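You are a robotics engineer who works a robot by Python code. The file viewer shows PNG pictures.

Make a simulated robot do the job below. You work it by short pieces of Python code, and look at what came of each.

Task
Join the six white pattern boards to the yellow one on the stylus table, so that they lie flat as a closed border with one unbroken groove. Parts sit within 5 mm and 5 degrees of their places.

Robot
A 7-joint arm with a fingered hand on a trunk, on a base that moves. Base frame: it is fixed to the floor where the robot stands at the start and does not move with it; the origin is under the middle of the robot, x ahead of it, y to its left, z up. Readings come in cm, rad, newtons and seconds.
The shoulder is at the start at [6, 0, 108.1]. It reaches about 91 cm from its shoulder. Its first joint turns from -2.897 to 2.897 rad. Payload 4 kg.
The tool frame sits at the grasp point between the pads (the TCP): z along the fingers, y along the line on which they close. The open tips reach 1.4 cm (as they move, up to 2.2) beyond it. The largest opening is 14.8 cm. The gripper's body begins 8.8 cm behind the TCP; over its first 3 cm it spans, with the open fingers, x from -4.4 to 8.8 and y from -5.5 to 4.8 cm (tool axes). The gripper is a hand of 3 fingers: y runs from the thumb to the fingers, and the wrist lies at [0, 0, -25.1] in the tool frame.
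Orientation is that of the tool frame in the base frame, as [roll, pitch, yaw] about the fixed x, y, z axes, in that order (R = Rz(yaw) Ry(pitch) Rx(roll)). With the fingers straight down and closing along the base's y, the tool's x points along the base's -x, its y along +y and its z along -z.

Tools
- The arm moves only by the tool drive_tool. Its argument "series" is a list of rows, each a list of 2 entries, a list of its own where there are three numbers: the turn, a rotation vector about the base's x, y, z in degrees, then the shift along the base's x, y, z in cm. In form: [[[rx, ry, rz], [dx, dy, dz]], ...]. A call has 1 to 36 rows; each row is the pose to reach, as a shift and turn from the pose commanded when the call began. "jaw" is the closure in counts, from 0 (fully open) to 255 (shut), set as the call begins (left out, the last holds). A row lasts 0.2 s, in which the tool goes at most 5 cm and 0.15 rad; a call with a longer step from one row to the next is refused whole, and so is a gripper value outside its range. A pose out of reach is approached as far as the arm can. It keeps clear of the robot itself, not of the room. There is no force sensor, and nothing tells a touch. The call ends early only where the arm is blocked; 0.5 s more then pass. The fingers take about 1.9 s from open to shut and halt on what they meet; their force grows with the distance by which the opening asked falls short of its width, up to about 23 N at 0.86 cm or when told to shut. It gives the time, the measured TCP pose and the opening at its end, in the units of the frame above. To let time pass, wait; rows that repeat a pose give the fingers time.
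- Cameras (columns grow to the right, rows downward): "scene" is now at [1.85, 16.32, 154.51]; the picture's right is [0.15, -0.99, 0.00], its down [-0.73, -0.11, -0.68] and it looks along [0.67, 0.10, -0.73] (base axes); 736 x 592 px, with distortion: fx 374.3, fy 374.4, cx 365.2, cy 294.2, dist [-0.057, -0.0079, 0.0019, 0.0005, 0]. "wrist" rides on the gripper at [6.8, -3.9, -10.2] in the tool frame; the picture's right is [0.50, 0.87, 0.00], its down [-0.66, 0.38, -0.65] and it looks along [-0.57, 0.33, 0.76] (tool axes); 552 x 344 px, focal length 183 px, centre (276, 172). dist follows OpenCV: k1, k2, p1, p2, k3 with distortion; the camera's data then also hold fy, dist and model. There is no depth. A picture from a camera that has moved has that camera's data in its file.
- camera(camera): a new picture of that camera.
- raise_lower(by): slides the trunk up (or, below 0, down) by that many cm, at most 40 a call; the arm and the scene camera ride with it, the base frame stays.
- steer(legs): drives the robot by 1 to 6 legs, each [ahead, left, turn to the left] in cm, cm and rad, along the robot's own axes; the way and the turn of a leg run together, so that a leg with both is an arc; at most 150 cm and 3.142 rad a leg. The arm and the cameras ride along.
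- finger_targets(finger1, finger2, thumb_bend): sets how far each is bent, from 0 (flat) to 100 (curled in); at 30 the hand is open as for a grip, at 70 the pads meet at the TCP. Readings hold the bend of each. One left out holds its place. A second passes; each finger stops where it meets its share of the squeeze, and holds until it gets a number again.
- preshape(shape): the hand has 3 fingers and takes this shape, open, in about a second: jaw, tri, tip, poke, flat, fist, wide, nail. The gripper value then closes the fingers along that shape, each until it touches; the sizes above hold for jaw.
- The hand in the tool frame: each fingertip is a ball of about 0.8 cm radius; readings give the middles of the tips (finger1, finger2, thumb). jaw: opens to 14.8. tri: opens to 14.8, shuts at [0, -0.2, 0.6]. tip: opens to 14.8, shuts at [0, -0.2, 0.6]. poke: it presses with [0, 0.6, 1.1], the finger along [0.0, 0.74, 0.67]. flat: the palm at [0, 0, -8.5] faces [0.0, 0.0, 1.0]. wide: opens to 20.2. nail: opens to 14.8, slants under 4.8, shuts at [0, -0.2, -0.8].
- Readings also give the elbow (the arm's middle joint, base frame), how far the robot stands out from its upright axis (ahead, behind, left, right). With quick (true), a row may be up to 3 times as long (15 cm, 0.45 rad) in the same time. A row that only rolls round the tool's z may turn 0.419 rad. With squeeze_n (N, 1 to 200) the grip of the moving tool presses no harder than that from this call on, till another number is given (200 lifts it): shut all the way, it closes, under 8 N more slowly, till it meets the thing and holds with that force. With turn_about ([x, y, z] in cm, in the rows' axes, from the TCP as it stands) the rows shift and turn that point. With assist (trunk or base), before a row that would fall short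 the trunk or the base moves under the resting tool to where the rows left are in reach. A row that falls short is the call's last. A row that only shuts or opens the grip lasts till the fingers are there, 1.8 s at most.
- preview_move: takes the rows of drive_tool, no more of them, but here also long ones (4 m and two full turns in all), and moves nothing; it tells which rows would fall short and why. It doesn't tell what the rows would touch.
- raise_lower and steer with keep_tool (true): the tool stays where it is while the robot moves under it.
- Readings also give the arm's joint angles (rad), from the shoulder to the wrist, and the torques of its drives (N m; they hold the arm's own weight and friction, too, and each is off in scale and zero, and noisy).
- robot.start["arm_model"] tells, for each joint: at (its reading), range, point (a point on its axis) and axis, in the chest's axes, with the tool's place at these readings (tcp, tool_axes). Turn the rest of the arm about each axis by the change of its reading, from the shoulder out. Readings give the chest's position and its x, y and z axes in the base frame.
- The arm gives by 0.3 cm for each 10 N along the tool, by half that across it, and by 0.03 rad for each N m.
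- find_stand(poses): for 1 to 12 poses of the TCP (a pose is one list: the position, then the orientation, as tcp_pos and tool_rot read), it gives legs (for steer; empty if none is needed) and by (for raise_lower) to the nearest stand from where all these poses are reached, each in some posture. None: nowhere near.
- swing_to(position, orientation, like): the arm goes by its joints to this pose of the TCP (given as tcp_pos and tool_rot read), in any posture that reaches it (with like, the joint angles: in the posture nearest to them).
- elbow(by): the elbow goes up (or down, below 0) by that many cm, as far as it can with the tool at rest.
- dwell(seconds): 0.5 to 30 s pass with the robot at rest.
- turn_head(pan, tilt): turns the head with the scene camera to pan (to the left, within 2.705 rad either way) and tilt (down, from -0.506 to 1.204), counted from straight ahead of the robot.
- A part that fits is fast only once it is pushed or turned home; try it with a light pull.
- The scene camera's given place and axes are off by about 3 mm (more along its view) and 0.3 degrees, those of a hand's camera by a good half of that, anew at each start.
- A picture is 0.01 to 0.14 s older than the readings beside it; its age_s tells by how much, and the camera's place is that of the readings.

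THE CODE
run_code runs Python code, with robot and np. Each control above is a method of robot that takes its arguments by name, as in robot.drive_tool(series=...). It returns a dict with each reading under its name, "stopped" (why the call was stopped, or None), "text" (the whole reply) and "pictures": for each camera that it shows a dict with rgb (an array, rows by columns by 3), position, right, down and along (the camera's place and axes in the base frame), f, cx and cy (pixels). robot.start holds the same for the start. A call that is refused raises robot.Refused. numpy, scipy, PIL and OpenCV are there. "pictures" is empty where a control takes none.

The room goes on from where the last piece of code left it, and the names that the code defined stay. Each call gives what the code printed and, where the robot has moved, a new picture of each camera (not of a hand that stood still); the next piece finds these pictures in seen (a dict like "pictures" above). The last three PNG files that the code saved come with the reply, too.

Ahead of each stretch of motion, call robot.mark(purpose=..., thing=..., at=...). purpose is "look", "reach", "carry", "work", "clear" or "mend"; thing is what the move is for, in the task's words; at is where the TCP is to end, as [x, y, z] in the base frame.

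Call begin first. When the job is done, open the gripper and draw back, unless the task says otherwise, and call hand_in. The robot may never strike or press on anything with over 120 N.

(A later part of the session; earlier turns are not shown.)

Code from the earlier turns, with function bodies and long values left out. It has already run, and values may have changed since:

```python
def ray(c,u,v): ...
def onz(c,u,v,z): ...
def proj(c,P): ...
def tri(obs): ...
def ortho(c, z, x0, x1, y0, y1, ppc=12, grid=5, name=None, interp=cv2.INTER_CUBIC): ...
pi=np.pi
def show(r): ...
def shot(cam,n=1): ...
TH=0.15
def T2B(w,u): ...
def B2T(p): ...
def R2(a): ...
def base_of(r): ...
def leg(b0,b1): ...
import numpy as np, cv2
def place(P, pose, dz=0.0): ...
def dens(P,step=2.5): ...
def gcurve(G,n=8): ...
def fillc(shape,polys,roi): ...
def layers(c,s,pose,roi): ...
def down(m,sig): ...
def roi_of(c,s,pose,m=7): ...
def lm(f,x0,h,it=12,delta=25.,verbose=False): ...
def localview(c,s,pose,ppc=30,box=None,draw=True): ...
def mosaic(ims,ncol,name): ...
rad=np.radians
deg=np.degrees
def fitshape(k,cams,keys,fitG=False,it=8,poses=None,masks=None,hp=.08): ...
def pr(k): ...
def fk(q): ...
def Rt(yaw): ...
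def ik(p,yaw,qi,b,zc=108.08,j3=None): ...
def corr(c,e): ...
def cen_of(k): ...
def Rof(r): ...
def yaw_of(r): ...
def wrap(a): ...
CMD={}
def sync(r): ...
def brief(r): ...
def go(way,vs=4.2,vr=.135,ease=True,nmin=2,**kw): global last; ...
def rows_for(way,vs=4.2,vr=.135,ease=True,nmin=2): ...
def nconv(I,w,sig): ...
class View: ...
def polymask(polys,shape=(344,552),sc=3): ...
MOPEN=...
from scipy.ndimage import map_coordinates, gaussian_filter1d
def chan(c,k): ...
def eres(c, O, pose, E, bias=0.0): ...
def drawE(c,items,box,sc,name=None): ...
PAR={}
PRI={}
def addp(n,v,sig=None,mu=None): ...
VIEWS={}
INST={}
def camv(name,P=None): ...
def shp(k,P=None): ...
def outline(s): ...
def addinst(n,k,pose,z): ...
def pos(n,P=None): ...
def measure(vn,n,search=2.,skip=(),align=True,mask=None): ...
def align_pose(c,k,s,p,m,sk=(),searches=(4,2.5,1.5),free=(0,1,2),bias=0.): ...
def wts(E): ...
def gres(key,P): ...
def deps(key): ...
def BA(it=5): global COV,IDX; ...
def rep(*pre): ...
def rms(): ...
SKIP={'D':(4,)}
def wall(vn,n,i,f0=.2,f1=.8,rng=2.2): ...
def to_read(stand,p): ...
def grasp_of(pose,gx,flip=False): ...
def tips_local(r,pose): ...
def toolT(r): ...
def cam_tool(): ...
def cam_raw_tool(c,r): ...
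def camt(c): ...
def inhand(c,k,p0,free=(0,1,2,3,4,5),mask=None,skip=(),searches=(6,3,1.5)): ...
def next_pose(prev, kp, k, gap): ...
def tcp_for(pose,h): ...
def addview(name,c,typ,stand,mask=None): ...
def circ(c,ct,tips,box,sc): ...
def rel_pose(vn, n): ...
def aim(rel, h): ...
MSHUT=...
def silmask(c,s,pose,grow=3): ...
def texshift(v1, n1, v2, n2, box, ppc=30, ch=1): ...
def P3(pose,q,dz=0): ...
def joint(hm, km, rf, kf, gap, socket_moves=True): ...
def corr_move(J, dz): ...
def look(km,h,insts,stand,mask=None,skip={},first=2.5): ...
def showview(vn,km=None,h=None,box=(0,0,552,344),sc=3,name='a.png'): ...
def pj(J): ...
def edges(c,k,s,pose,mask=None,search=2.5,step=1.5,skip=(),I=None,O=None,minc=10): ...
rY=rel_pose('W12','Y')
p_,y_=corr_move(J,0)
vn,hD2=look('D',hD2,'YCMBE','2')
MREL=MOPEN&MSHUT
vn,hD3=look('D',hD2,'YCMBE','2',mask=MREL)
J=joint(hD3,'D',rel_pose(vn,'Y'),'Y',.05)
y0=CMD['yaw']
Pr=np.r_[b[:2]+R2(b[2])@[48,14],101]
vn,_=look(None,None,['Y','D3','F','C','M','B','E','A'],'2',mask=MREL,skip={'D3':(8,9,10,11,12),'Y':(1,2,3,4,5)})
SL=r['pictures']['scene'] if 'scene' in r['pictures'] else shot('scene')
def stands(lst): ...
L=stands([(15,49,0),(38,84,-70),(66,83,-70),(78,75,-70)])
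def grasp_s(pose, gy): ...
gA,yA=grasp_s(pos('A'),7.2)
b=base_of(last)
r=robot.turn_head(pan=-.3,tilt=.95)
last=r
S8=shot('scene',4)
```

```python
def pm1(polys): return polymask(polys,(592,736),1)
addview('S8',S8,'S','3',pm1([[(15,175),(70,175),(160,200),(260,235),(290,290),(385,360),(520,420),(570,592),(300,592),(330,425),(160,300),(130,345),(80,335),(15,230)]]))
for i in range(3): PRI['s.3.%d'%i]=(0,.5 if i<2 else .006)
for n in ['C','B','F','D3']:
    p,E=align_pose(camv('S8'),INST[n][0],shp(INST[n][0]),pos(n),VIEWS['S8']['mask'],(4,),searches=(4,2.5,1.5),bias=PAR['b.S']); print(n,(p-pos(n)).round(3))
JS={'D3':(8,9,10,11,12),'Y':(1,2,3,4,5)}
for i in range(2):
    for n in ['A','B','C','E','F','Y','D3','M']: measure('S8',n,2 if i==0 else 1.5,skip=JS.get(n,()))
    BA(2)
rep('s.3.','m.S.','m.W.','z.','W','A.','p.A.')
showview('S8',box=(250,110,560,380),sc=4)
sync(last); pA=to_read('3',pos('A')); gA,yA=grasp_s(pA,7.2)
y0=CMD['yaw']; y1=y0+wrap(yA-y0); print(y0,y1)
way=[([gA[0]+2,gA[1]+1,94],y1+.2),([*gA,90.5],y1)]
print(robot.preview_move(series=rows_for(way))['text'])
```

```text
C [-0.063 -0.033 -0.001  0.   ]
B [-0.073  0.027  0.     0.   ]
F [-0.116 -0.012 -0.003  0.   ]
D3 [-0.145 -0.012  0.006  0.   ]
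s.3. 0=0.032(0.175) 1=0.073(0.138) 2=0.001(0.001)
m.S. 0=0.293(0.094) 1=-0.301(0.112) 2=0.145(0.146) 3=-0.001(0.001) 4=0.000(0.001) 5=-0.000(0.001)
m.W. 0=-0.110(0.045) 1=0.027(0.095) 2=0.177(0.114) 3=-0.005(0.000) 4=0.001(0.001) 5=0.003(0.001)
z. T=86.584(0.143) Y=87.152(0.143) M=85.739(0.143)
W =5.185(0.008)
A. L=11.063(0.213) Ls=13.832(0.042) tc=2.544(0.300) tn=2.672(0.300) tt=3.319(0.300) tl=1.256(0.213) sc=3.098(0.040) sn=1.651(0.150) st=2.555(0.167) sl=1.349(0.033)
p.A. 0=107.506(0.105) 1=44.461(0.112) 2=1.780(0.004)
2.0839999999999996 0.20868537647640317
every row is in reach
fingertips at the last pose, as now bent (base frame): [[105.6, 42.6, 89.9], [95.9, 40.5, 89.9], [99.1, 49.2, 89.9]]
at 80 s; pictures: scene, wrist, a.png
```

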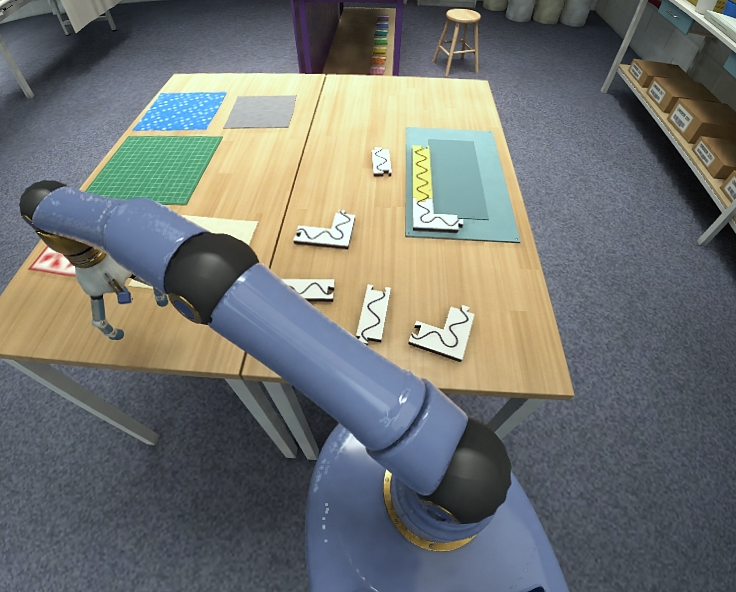

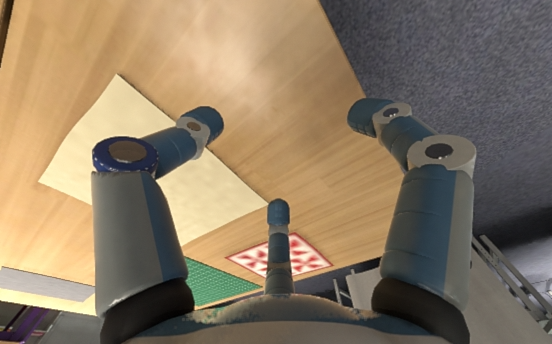

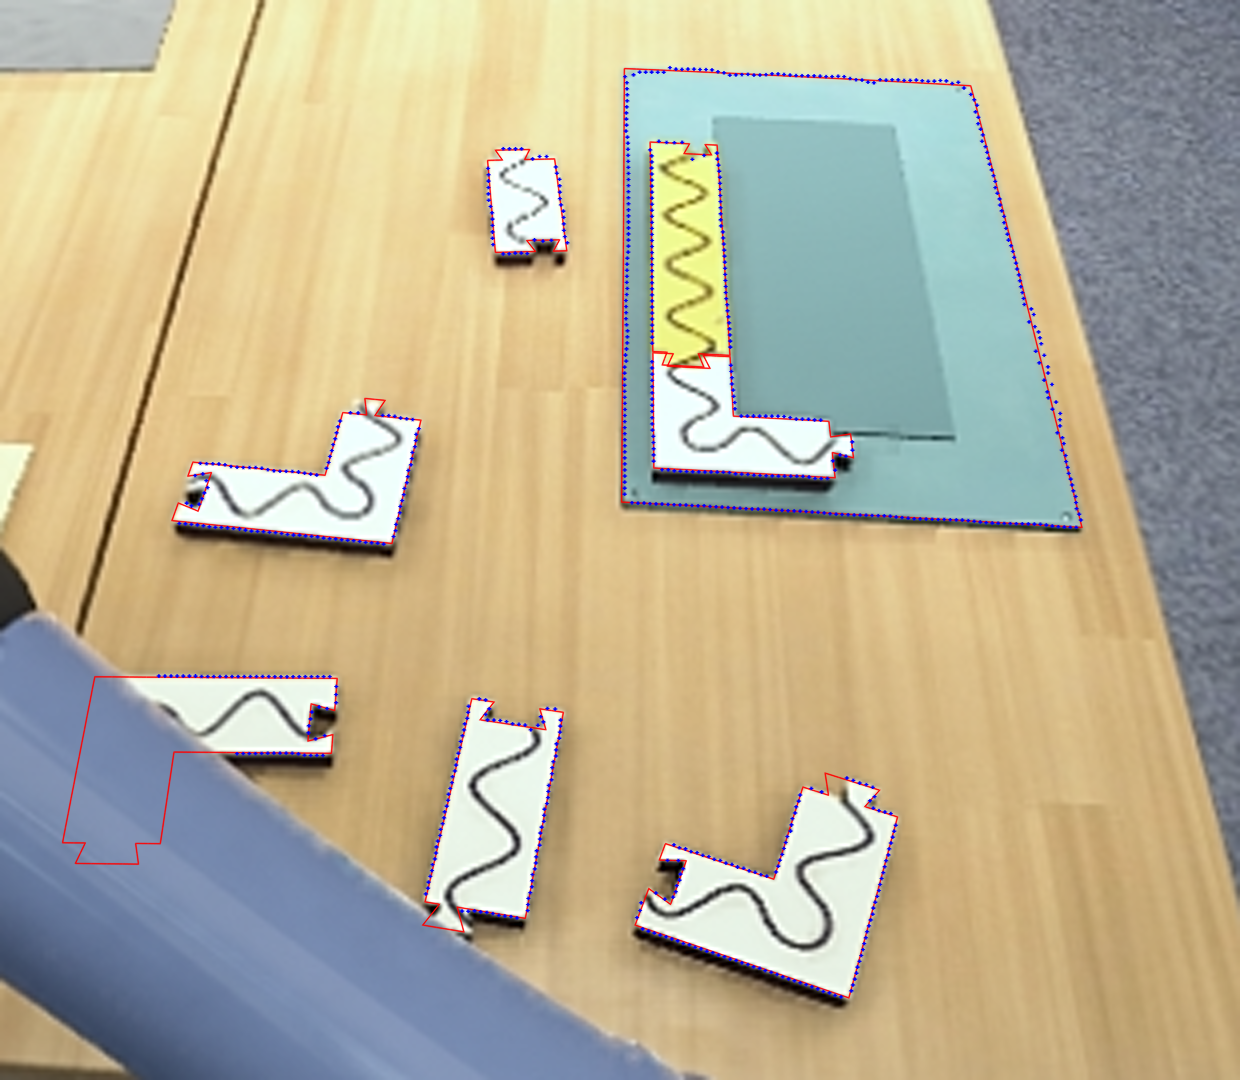

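```python
hA0=[7.2,-1.72,pi/2,0,0,0]
P,yw=tcp_for(pA,hA0); y1=y0+wrap(yw-y0)
way=[([P[0]+2,P[1]+1,94],y1+.2),([*P[:2],90.5],y1)]
r=go(way,jaw=72,squeeze_n=12)
MOP2=MOPEN&polymask([[(215,450),(255,412),(370,408),(420,370),(450,352),(455,325),(510,286),(565,284),(600,310),(610,360),(565,420),(540,460),(435,530),(500,600),(560,830),(280,1032),(218,520)],[(1055,350),(1075,300),(1120,282),(1200,290),(1255,305),(1262,350),(1330,400),(1420,412),(1448,460),(1425,1032),(1140,780)]])
SKIP['A']=()
vn,_=look(None,None,['A','E','C'],'3',mask=MOP2,first=3.5)
rep('A.','p.A.'); showview(vn); rel=rel_pose(vn,'A'); print(rel.round(3))
```

```text
15 rows; cmd [100.11  44.55  90.5 ] 0.209
stopped None tcp [100.17, 44.7, 90.49] [-3.14, -0.004, 0.211] open 10.54 
 q [-0.454, 0.614, -0.307, 1.689, 0.236, 0.874, 0.354] tq [-0.28, -16.46, -0.69, -3.24, 0.01, 0.05, 0.0] 
 tips [[5.28, 3.02, 0.59], [-5.27, 3.06, 0.61], [0.02, -6.13, 0.55]] bend [42.0, 42.0, 42.0] chest [64.03, 85.62, 108.18] elbow [84.64, 66.71, 133.89]
W16 A:356,0.08 E:79,0.17 C:9,0.12
A. L=11.043(0.019) Ls=13.770(0.023) tc=2.533(0.101) tn=2.598(0.201) tt=3.388(0.201) tl=1.326(0.009) sc=3.090(0.014) sn=1.623(0.059) st=2.595(0.050) sl=1.325(0.016)
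p.A. 0=107.459(0.100) 1=44.404(0.104) 2=1.774(0.002)
[ 6.961e+00 -1.812e+00  1.564e+00 -3.938e+00 -1.000e-03  3.000e-03]
at 84 s; pictures: scene, wrist, a.png
```

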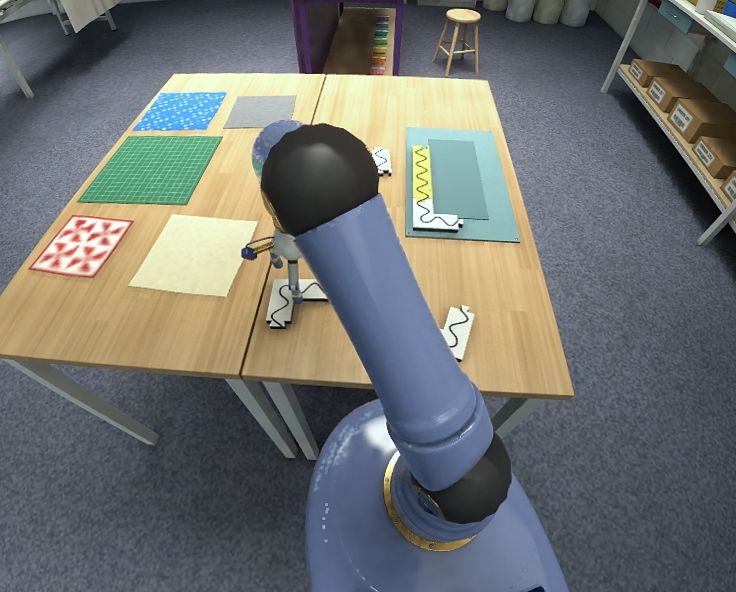

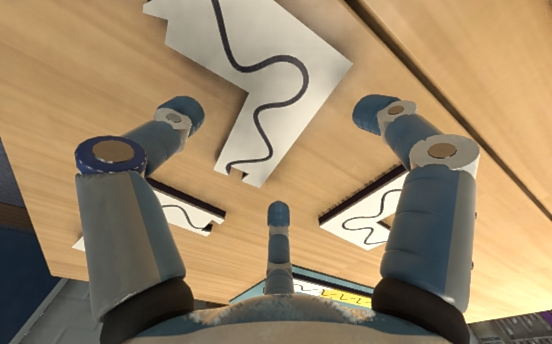

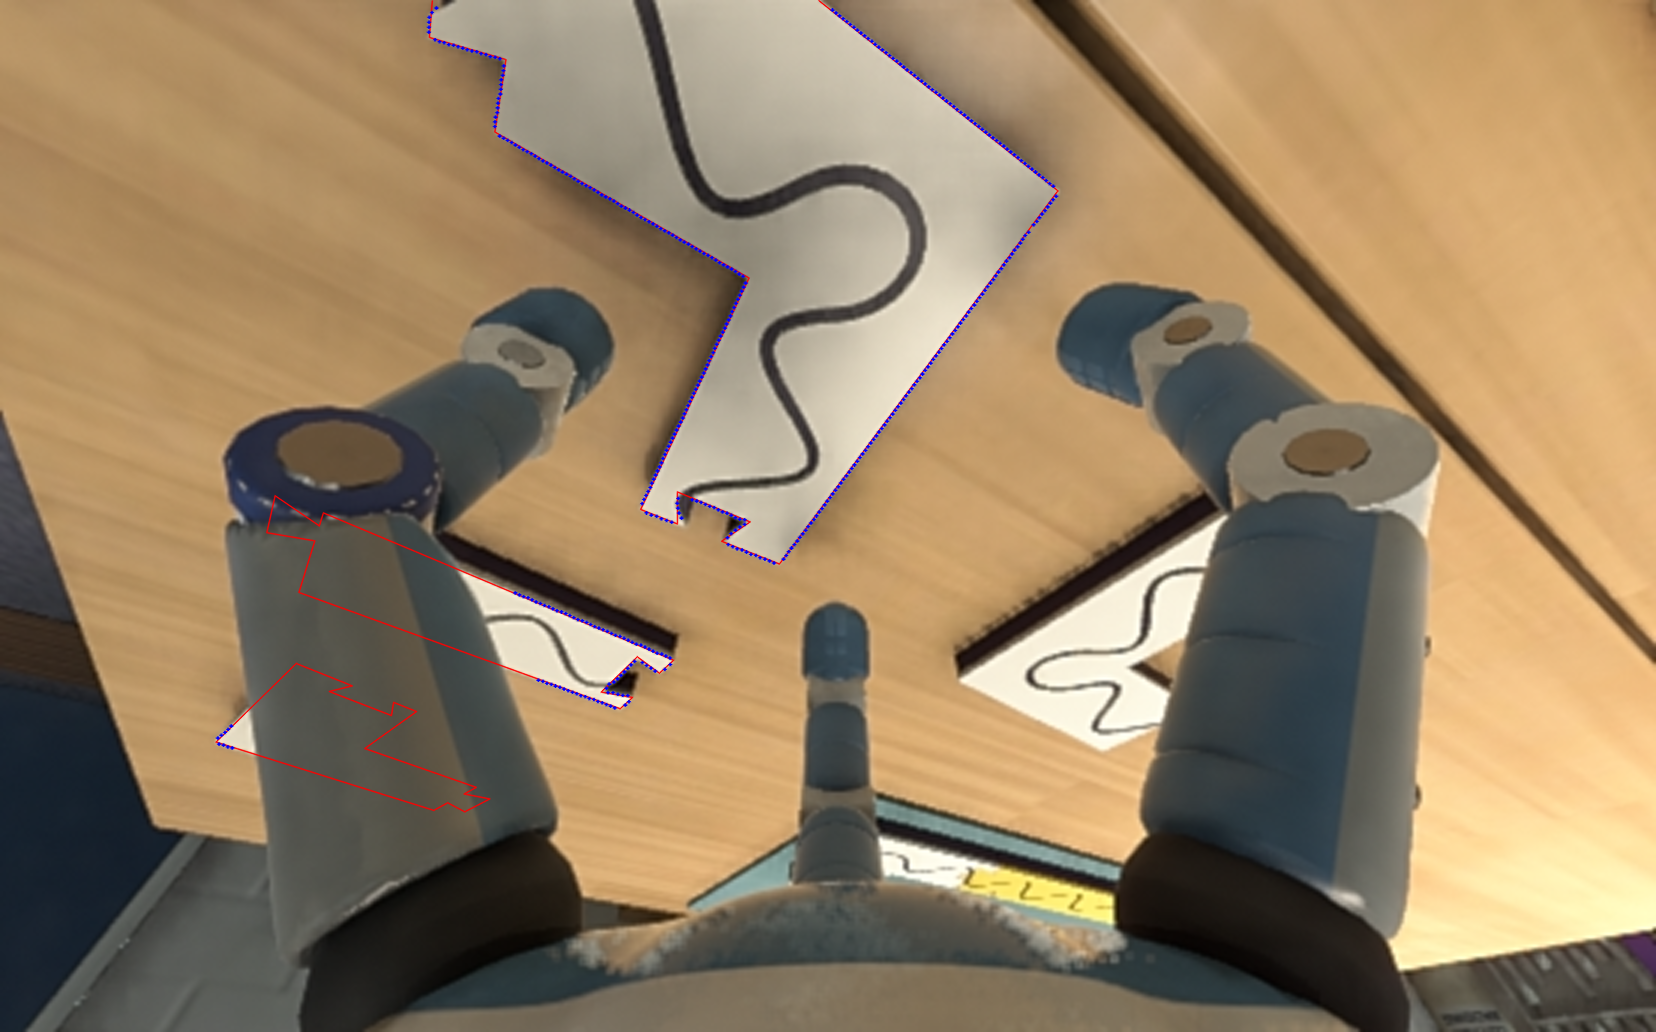

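```python
def descend_grip(k,rel,h,f=50.5,t=58,ztop=-.11):
    global last
    xy,yw=aim(rel,h); z=CMD['p'][2]+rel[3]-ztop
    r=go([([*xy,z+1.6],yw),([*xy,z],yw)],vs=1.0)
    r=robot.finger_targets(finger1=f,finger2=f,thumb_bend=t); brief(r); last=r
    c=shot('wrist',2); hh,E=inhand(c,k,[*h[:3],ztop,0,0])
    drawE(camt(c),[(outline(shp(k)),hh,E)],np.array([80,0,420,230]),4,'a.png'); return hh
hA=descend_grip('A',rel,[6.7,-1.72,pi/2])
```

```text
5 rows; cmd [100.39  44.56  86.67] 0.202
stopped None tcp [100.31, 44.68, 86.64] [-3.138, -0.004, 0.201] open 10.54 
 q [-0.44, 0.682, -0.286, 1.703, 0.258, 0.794, 0.347] tq [0.55, -17.0, -0.36, -3.2, 0.11, -0.02, -0.03] 
 tips [[5.28, 3.02, 0.59], [-5.27, 3.06, 0.61], [0.02, -6.13, 0.55]] bend [42.0, 42.0, 42.0] chest [64.04, 85.61, 108.18] elbow [86.18, 65.88, 132.07]
stopped None tcp [100.32, 44.68, 86.66] [-3.138, -0.004, 0.203] open 5.94 
 q [-0.44, 0.682, -0.284, 1.703, 0.258, 0.794, 0.347] tq [0.46, -16.66, -0.63, -3.77, 0.06, 0.04, 0.05] 
 tips [[4.04, 2.5, 0.6], [-3.95, 2.49, 0.62], [0.04, -3.8, 0.71]] bend [49.0, 49.0, 55.0] chest [64.03, 85.62, 108.17] elbow [85.96, 65.69, 132.04]
inhand A [ 6.850e+00 -1.926e+00  1.578e+00 -1.770e-01 -5.000e-03  0.000e+00] {0: (84, 0.01), 3: (7, 0.06), 4: (22, 0.07), 5: (18, -0.03), 6: (76, -0.01), 7: (31, 0.07), 8: (8, 0.13), 9: (5, 0.24), 10: (16, -0.08), 11: (6, -0.07), 12: (14, -0.01), 13: (62, -0.01)}
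at 86 s; pictures: scene, wrist, a.png
```

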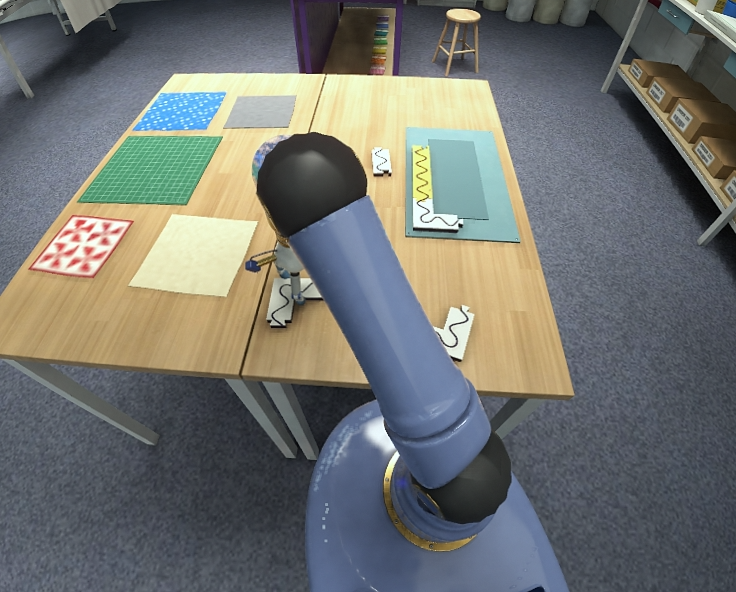

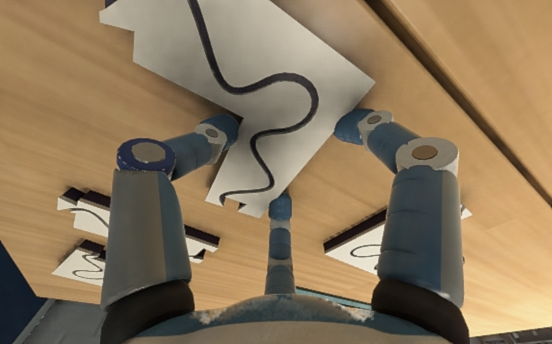

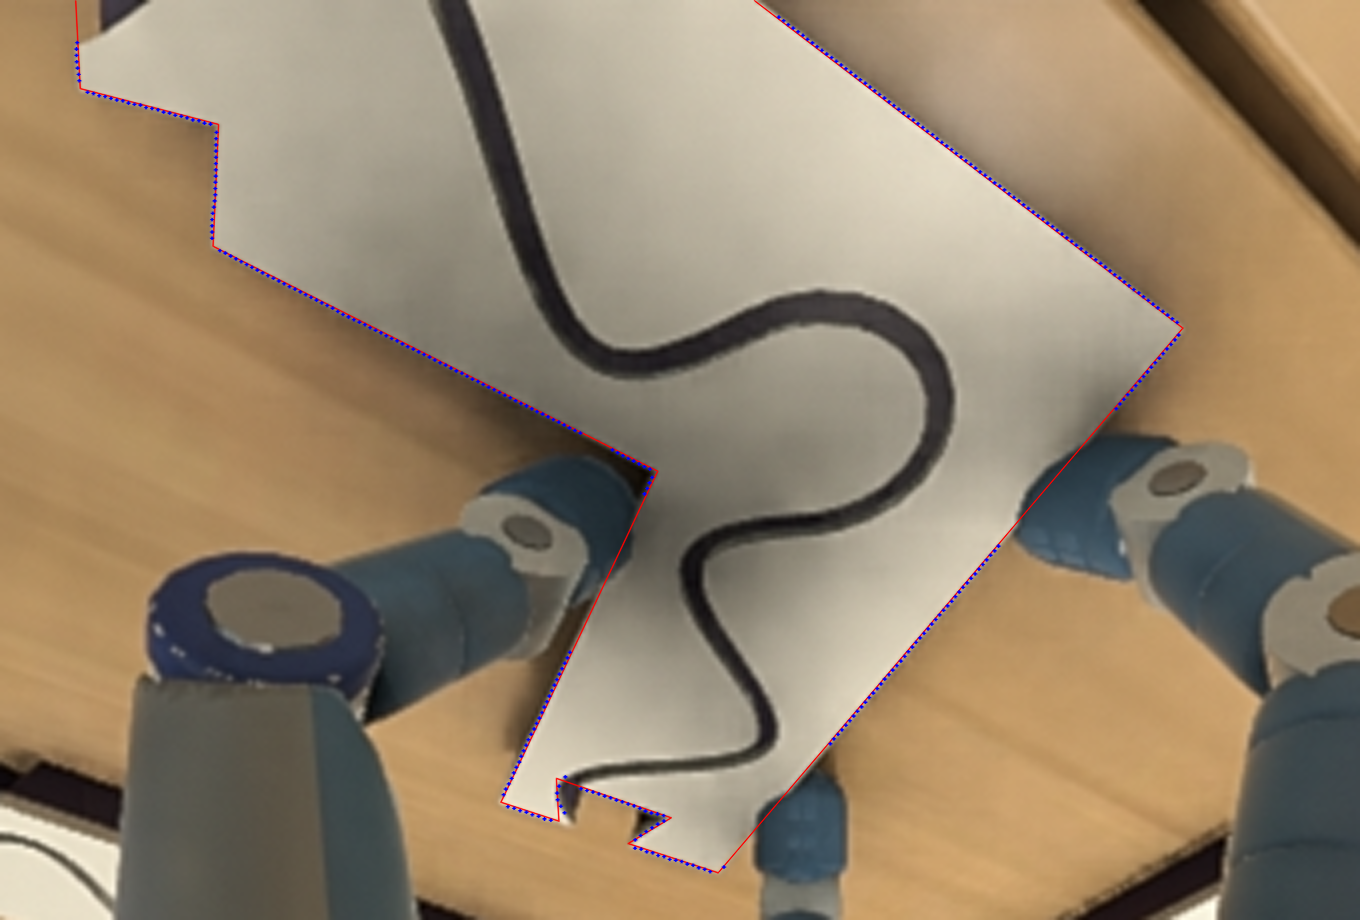

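```python
def lift_check(k,h):
    r=go([(CMD['p']+[0,0,2.0],CMD['yaw'])],vs=.7,ease=False)
    c=shot('wrist',2); h2,E=inhand(c,k,h)
    ok=abs(h2[3]-h[3])<.25 and np.abs(h2[4:]).max()<.04 and r['opening']>5; return h2,ok
tA=to_read('3',next_pose(pos('D3'),'D','A',.1)); P,yw=tcp_for(tA,hA); print(tA,P,B2T(P),yw)
y0=CMD['yaw']; y1=y0-(y0-yw)%(2*pi)
def carry_way(P,y1,hov=2.3):
    d=P[:2]-CMD['p'][:2]; d=d/np.linalg.norm(d); y0=CMD['yaw']; sg=np.sign(y1-y0); m=min(.3,abs(y1-y0)/4)
    return [(np.r_[CMD['p'][:2]+3*d,max(CMD['p'][2],P[2]+3.8)],y0+sg*m),(np.r_[P[:2]-3*d,P[2]+3.8],y1-sg*m),(P+[0,0,hov],y1)]
t=robot.preview_move(series=rows_for([(CMD['p']+[0,0,2],y0)]+carry_way(P,y1)+[(P,y1)],vs=3,vr=.145))['text']; print(t)
if 'every row' in t:
    robot.mark(purpose='carry',thing='white corner board to the near left corner',at=P.tolist())
    hA,ok=lift_check('A',hA)
    if ok:
        P,yw=tcp_for(tA,hA); y1=y0-(y0-yw)%(2*pi)
        r=go(carry_way(P,y1),vs=3,vr=.145)
        JS['D3']=(8,9,10,11,12)
        vn,hA=look('A',hA,['D3','Y','M','B','F'],'3',skip=JS,first=3)
        J=joint(hA,'A',rel_pose(vn,'D3'),'D',.1);pj(J); showview(vn,'A',hA)
```

```text
[np.float64(53.872991108053924), np.float64(17.65707396730263), np.float64(4.861196405448932), np.float64(87.14832373508737)] [60.92581631 16.71824252 87.32529719] [62.74002801  7.42587447] 3.283307451473239
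every row is in reach
fingertips at the last pose, as now bent (base frame): [[56.6, 18.7, 86.7], [64.5, 19.9, 86.7], [61.4, 13.1, 86.6]]
3 rows; cmd [100.39  44.56  88.67] 0.202
stopped None tcp [100.52, 44.64, 88.62] [-3.141, -0.003, 0.204] open 5.94 
 q [-0.45, 0.644, -0.295, 1.698, 0.243, 0.834, 0.36] tq [0.48, -16.27, -0.53, -3.82, 0.1, 0.18, 0.04] 
 tips [[4.02, 2.41, 0.6], [-3.95, 2.49, 0.62], [0.04, -3.8, 0.71]] bend [49.0, 49.0, 54.0] chest [64.04, 85.61, 108.17] elbow [85.67, 66.77, 132.92]
inhand A [ 6.843e+00 -1.883e+00  1.575e+00 -2.170e-01 -6.000e-03  5.000e-03] {0: (83, 0.02), 3: (7, -0.08), 4: (22, 0.05), 5: (18, 0.09), 6: (60, 0.0), 7: (29, -0.07), 8: (8, 0.06), 9: (5, 0.03), 10: (17, -0.03), 11: (6, -0.12), 12: (14, -0.01), 13: (56, -0.02)}
24 rows; cmd [60.92 16.78 89.67] -2.997
stopped None tcp [60.86, 16.95, 89.63] [3.139, 0.0, -2.993] open 5.88 
 q [0.33, 1.236, -0.911, 0.738, 0.853, 1.424, 2.616] tq [-0.08, -22.71, -3.46, -2.48, 0.03, -0.09, 0.02] 
 tips [[3.92, 2.36, 0.54], [-3.97, 2.33, 0.58], [-0.07, -3.92, 0.67]] bend [49.0, 49.0, 54.0] chest [64.14, 85.57, 108.12] elbow [70.33, 47.83, 117.03]
inhand A [ 6.862 -1.839  1.577 -0.233 -0.009  0.008] {0: (83, 0.03), 3: (7, 0.03), 4: (22, 0.09), 5: (18, -0.03), 6: (79, -0.01), 7: (22, 0.1), 9: (5, 0.1), 10: (9, 0.16), 11: (6, -0.17), 12: (7, 0.07), 13: (67, -0.02)}
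W17 D3:60,0.12 Y:89,0.10 M:74,0.14 B:46,0.13 F:73,0.18
err [-0.021 -0.072] dang 0.0016 dz 2.30
at 92 s; pictures: scene, wrist, a.png
```

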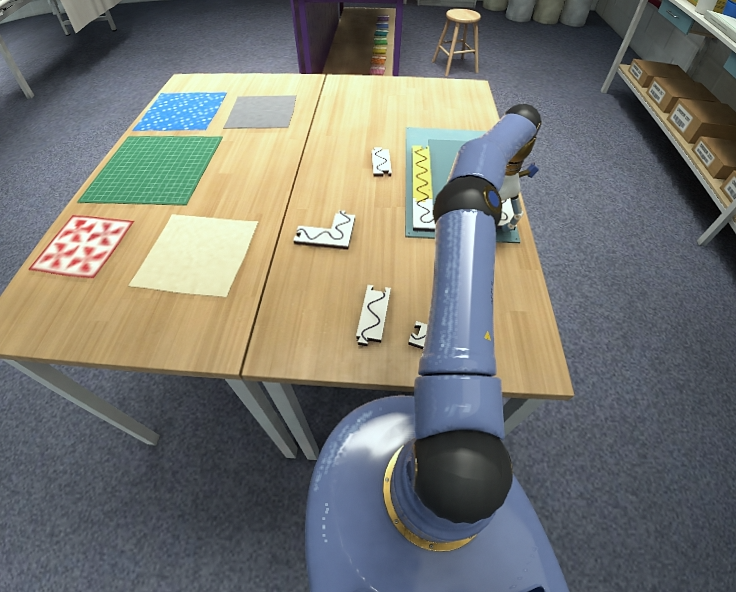

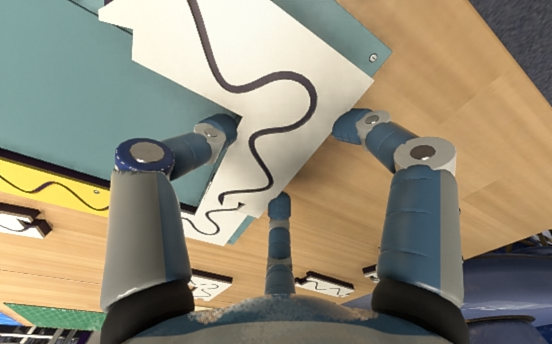

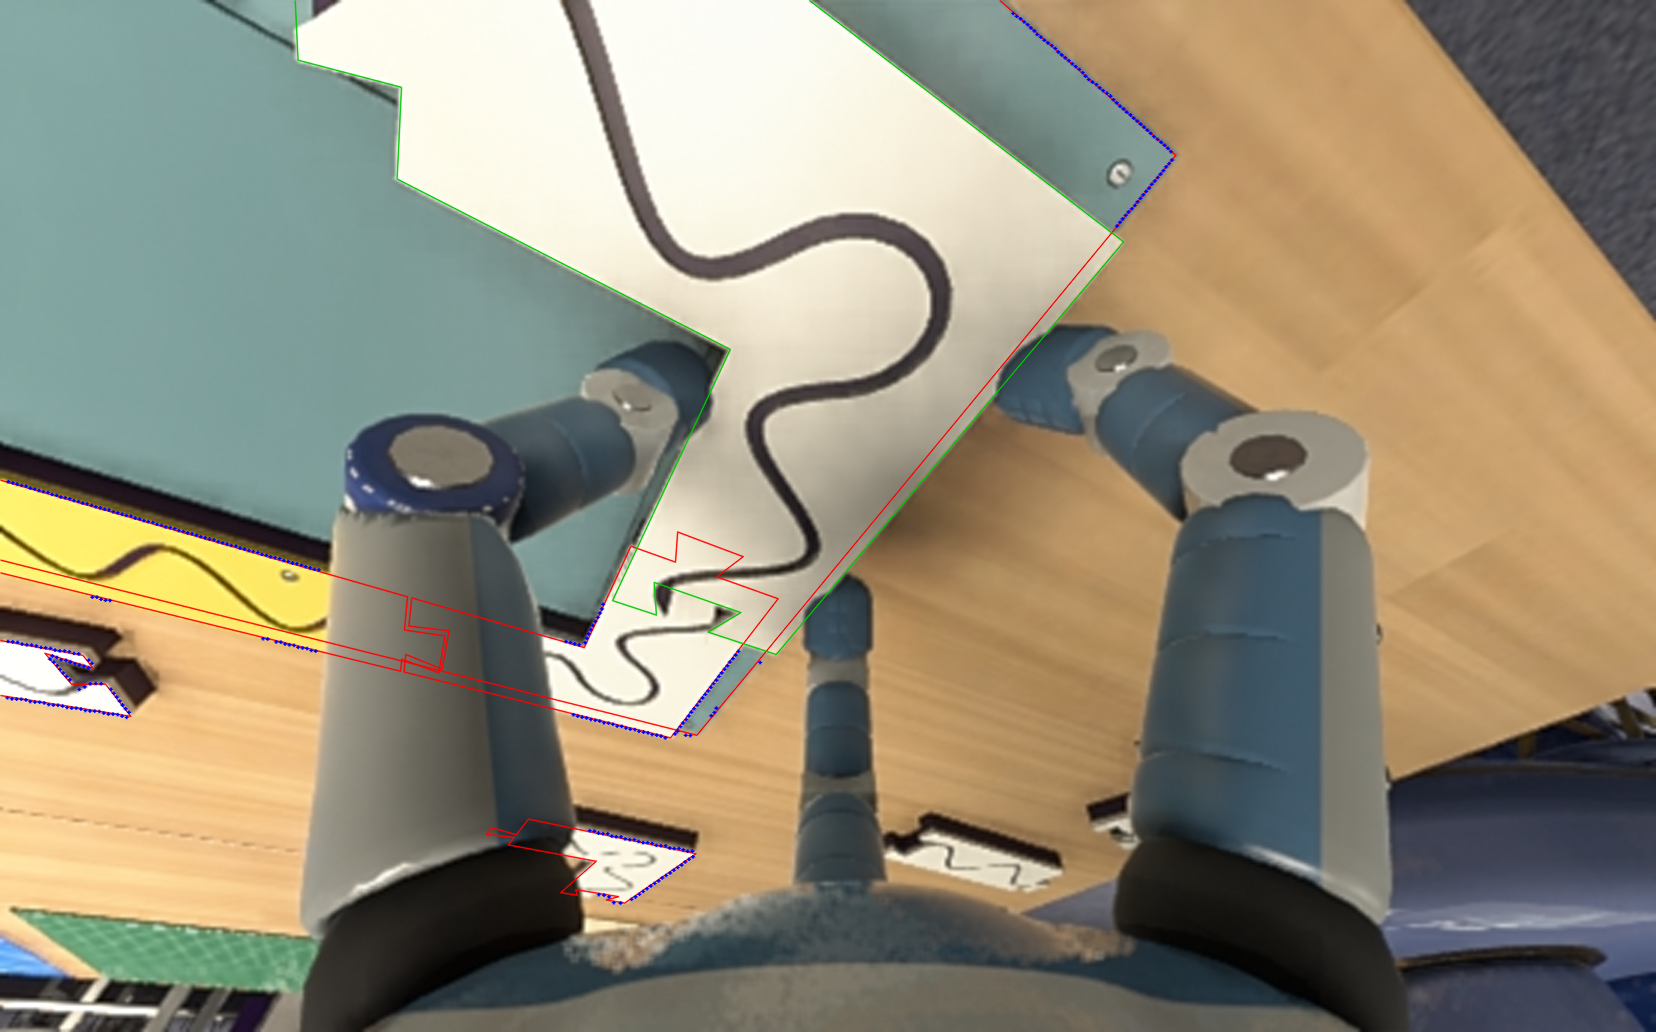

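```python
print('D3 vs Y',wrap(pos('D3')[2]-pos('Y')[2]-pi/2), joint(pos('D3'),'D',pos('Y'),'Y',0)['err'])
SK=dict(JS,held=(8,9,10,11,12))
r=go([corr_move(J,1.55-J['dz'])],vs=.3)
vn,hA=look('A',hA,['D3','Y','M','B','F'],'3',skip=SK)
J=joint(hA,'A',rel_pose(vn,'D3'),'D',.1);pj(J)
if np.abs(J['err']).max()<.1:
    r=go([corr_move(J,-.8)],vs=.3,ease=False)
    vn,hA2=look('A',hA,['D3','Y','M','B','F'],'3',skip=SK)
    J=joint(hA2,'A',rel_pose(vn,'D3'),'D',.1);pj(J)
showview(vn,'A',hA,(130,90,330,260),6)
```

```text
D3 vs Y -0.002318400664473863 [0.12445043 0.00536194]
4 rows; cmd [60.91 16.71 88.92] -2.999
stopped None tcp [60.69, 16.7, 88.81] [3.14, 0.0, -2.992] open 5.88 
 q [0.33, 1.243, -0.906, 0.749, 0.855, 1.408, 2.608] tq [0.57, -21.69, -3.18, -2.94, -0.02, 0.01, 0.07] 
 tips [[3.92, 2.36, 0.54], [-3.97, 2.33, 0.58], [-0.07, -3.92, 0.67]] bend [49.0, 49.0, 54.0] chest [64.11, 85.56, 108.12] elbow [70.6, 48.03, 116.63]
inhand A [ 6.858e+00 -1.818e+00  1.577e+00 -2.280e-01 -1.100e-02  5.000e-03] {0: (83, 0.04), 3: (7, -0.17), 4: (22, 0.09), 5: (18, -0.07), 6: (79, 0.04), 7: (21, 0.13), 13: (67, -0.02)}
W18 D3:61,0.09 Y:85,0.15 M:92,0.23 B:36,0.15 F:66,0.16
err [ 0.127 -0.097] dang 0.0047 dz 1.58
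at 94 s; pictures: scene, wrist, a.png
```

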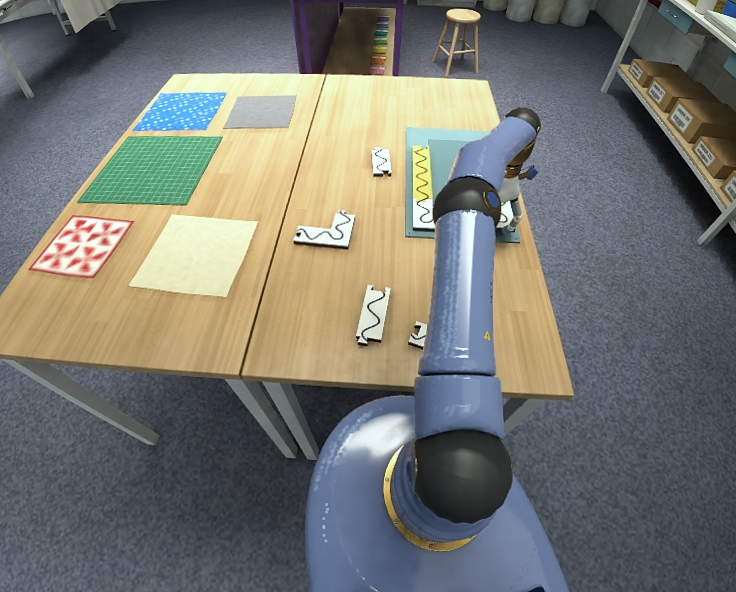

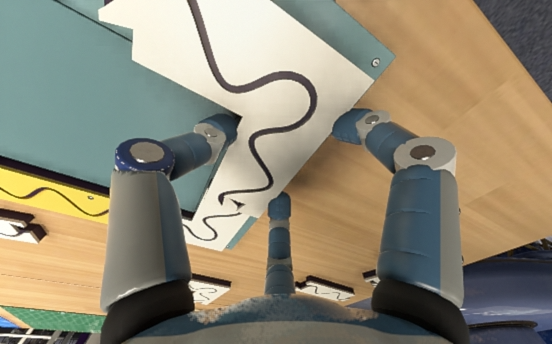

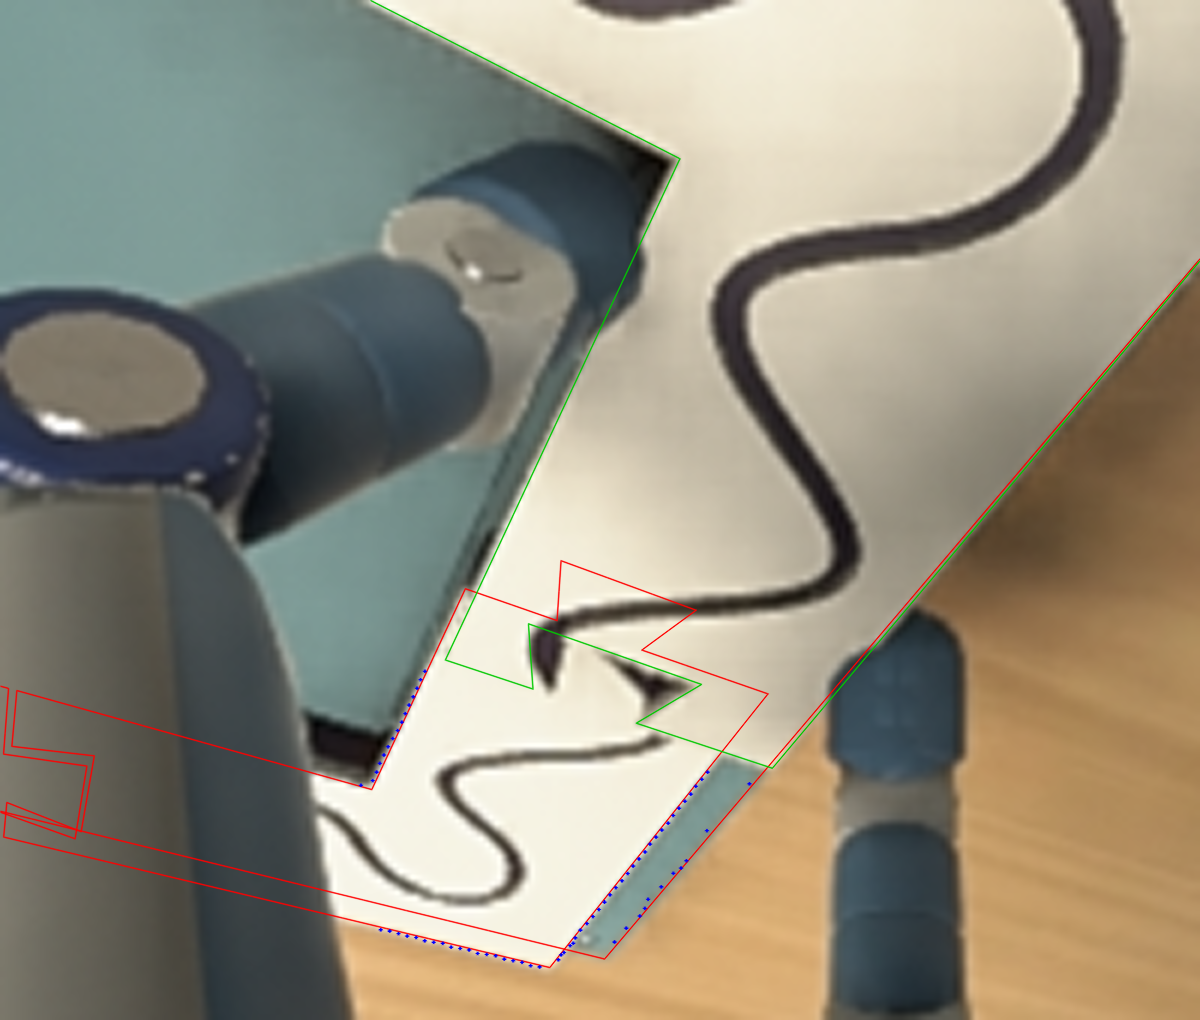

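```python
r=go([corr_move(J,-.13)],vs=.3)
vn,hA=look('A',hA,['D3','Y','M','B','F'],'3',skip=SK)
J=joint(hA,'A',rel_pose(vn,'D3'),'D',.1);pj(J)
if np.abs(J['err']).max()<.08:
    r=go([corr_move(J,-.7)],vs=.3,ease=False)
    vn,hA2=look('A',hA,['D3','Y','M','B','F'],'3',skip=SK)
    J=joint(hA2,'A',rel_pose(vn,'D3'),'D',.1);pj(J)
showview(vn,'A',hA,(130,90,330,260),6)
```

```text
2 rows; cmd [61.04 16.67 88.79] -3.004
stopped None tcp [60.94, 16.8, 88.72] [3.138, -0.001, -3.002] open 5.88 
 q [0.328, 1.244, -0.906, 0.745, 0.855, 1.41, 2.62] tq [0.19, -22.76, -3.51, -2.69, 0.01, -0.09, 0.05] 
 tips [[3.92, 2.36, 0.54], [-3.97, 2.33, 0.58], [-0.07, -3.92, 0.67]] bend [49.0, 49.0, 54.0] chest [64.13, 85.56, 108.12] elbow [70.39, 47.84, 116.69]
inhand A [ 6.856e+00 -1.802e+00  1.577e+00 -2.150e-01 -1.200e-02  4.000e-03] {0: (83, 0.04), 3: (7, -0.13), 4: (22, 0.1), 5: (18, -0.09), 6: (79, 0.02), 7: (27, 0.12), 13: (67, -0.03)}
W19 D3:64,0.09 Y:88,0.18 M:92,0.23 B:37,0.16 F:68,0.15
err [-0.012  0.025] dang -0.0035 dz 1.47
3 rows; cmd [61.03 16.67 88.09] -3.0
stopped None tcp [60.91, 16.65, 88.19] [3.138, -0.001, -3.002] open 5.88 
 q [0.332, 1.257, -0.901, 0.742, 0.857, 1.401, 2.621] tq [-0.27, -22.65, -3.15, -2.69, 0.06, -0.11, -0.01] 
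 tips [[3.92, 2.36, 0.54], [-3.97, 2.33, 0.58], [-0.07, -3.92, 0.67]] bend [49.0, 49.0, 54.0] chest [64.12, 85.56, 108.12] elbow [70.51, 47.82, 116.51]
inhand A [ 6.86  -1.791  1.578 -0.219 -0.015  0.007] {0: (82, 0.03), 3: (7, -0.17), 4: (21, 0.12), 5: (18, -0.03), 6: (79, 0.02), 7: (27, 0.12), 13: (67, -0.03)}
W20 D3:69,0.26 Y:91,0.12 M:119,0.39 B:28,0.23 F:64,0.14
err [-0.039  0.064] dang -0.0042 dz 0.82
at 95 s; pictures: scene, wrist, a.png
```

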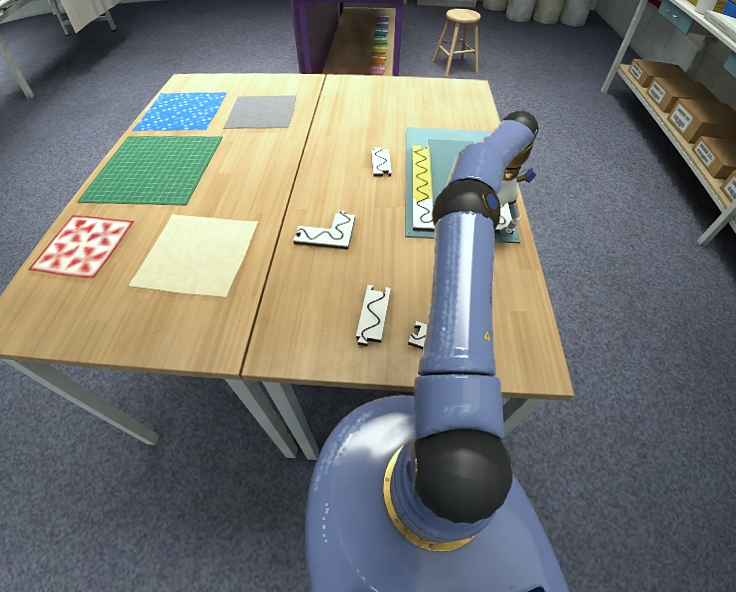

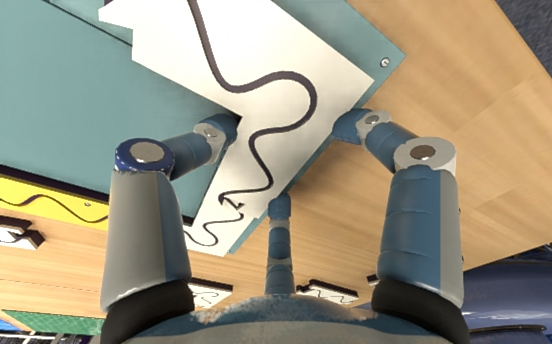

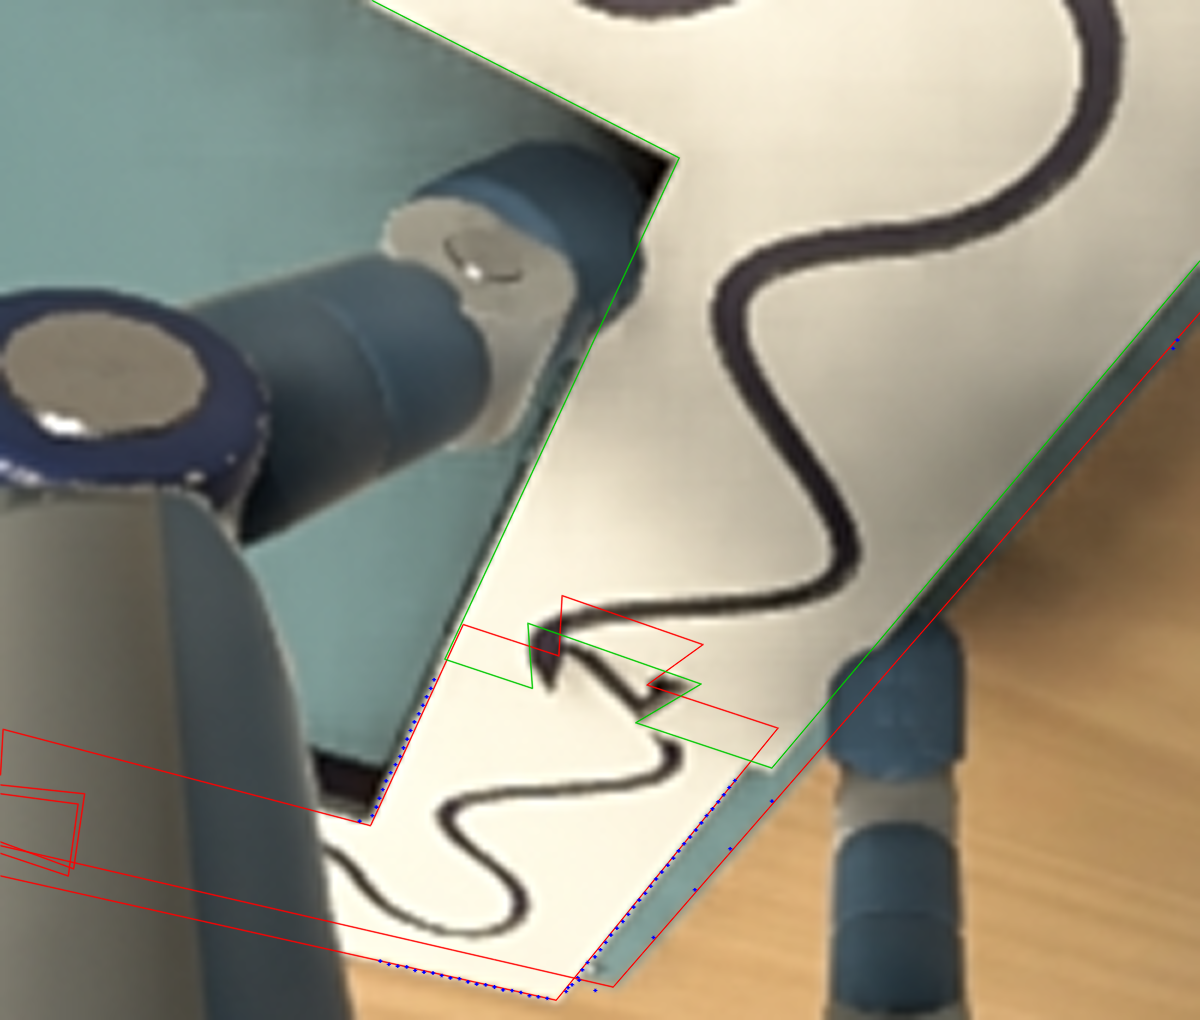

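```python
J['err']*=.7
r=go([corr_move(J,-J['dz']+.05)],vs=.3,ease=False)
vn,hA2=look('A',hA2,['Y','M','B','F','D3'],'3',skip=SK); J=joint(hA2,'A',rel_pose(vn,'D3'),'D',.1);pj(J)
if J['dz']<.3:
    robot.mark(purpose='clear',thing='white corner board at the near left corner',at=(CMD['p']+[0,0,6]).tolist())
    r=robot.finger_targets(finger1=43,finger2=43,thumb_bend=48); brief(r); last=r
    c=shot('wrist',2); hA3,E=inhand(c,'A',hA2,mask=MREL,skip=SK['held'])
    drawE(camt(c),[(outline(shp('A')),hA3,None)],np.array([80,0,420,270]),4,'a.png')
```

```text
3 rows; cmd [61.   16.68 87.32] -2.996
stopped None tcp [60.84, 16.66, 87.41] [-3.141, 0.0, -2.994] open 5.88 
 q [0.332, 1.265, -0.895, 0.744, 0.859, 1.388, 2.613] tq [0.24, -21.39, -2.61, -2.44, 0.04, 0.07, -0.01] 
 tips [[3.92, 2.36, 0.54], [-3.97, 2.33, 0.58], [0.02, -3.88, 0.66]] bend [49.0, 49.0, 54.0] chest [64.12, 85.57, 108.12] elbow [70.07, 47.72, 116.07]
inhand A [ 6.845e+00 -1.805e+00  1.577e+00 -1.940e-01 -9.000e-03  4.000e-03] {0: (83, 0.04), 3: (7, -0.12), 4: (22, 0.11), 5: (18, -0.01), 6: (79, 0.04), 7: (27, 0.12), 13: (67, -0.01)}
W21 Y:81,0.10 M:129,0.38 B:21,0.19 F:50,0.18 D3:71,0.33
err [0.032 0.029] dang -0.0007 dz 0.11
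stopped None tcp [61.0, 16.83, 87.33] [-3.141, -0.001, -2.996] open 7.81 
 q [0.326, 1.262, -0.895, 0.757, 0.859, 1.381, 2.611] tq [0.22, -21.58, -3.26, -2.85, 0.0, 0.11, 0.05] 
 tips [[5.05, 2.93, 0.63], [-5.01, 2.91, 0.59], [-0.05, -4.92, 0.61]] bend [43.0, 43.0, 48.0] chest [64.12, 85.57, 108.12] elbow [70.48, 47.86, 115.92]
inhand A [ 6.931e+00 -1.666e+00  1.580e+00 -2.090e-01 -0.000e+00 -6.000e-03] {0: (80, 0.03), 3: (7, -0.04), 4: (22, 0.01), 5: (19, -0.09), 6: (82, 0.04), 7: (25, 0.04), 13: (64, -0.02)}
at 98 s; pictures: scene, wrist, a.png
```

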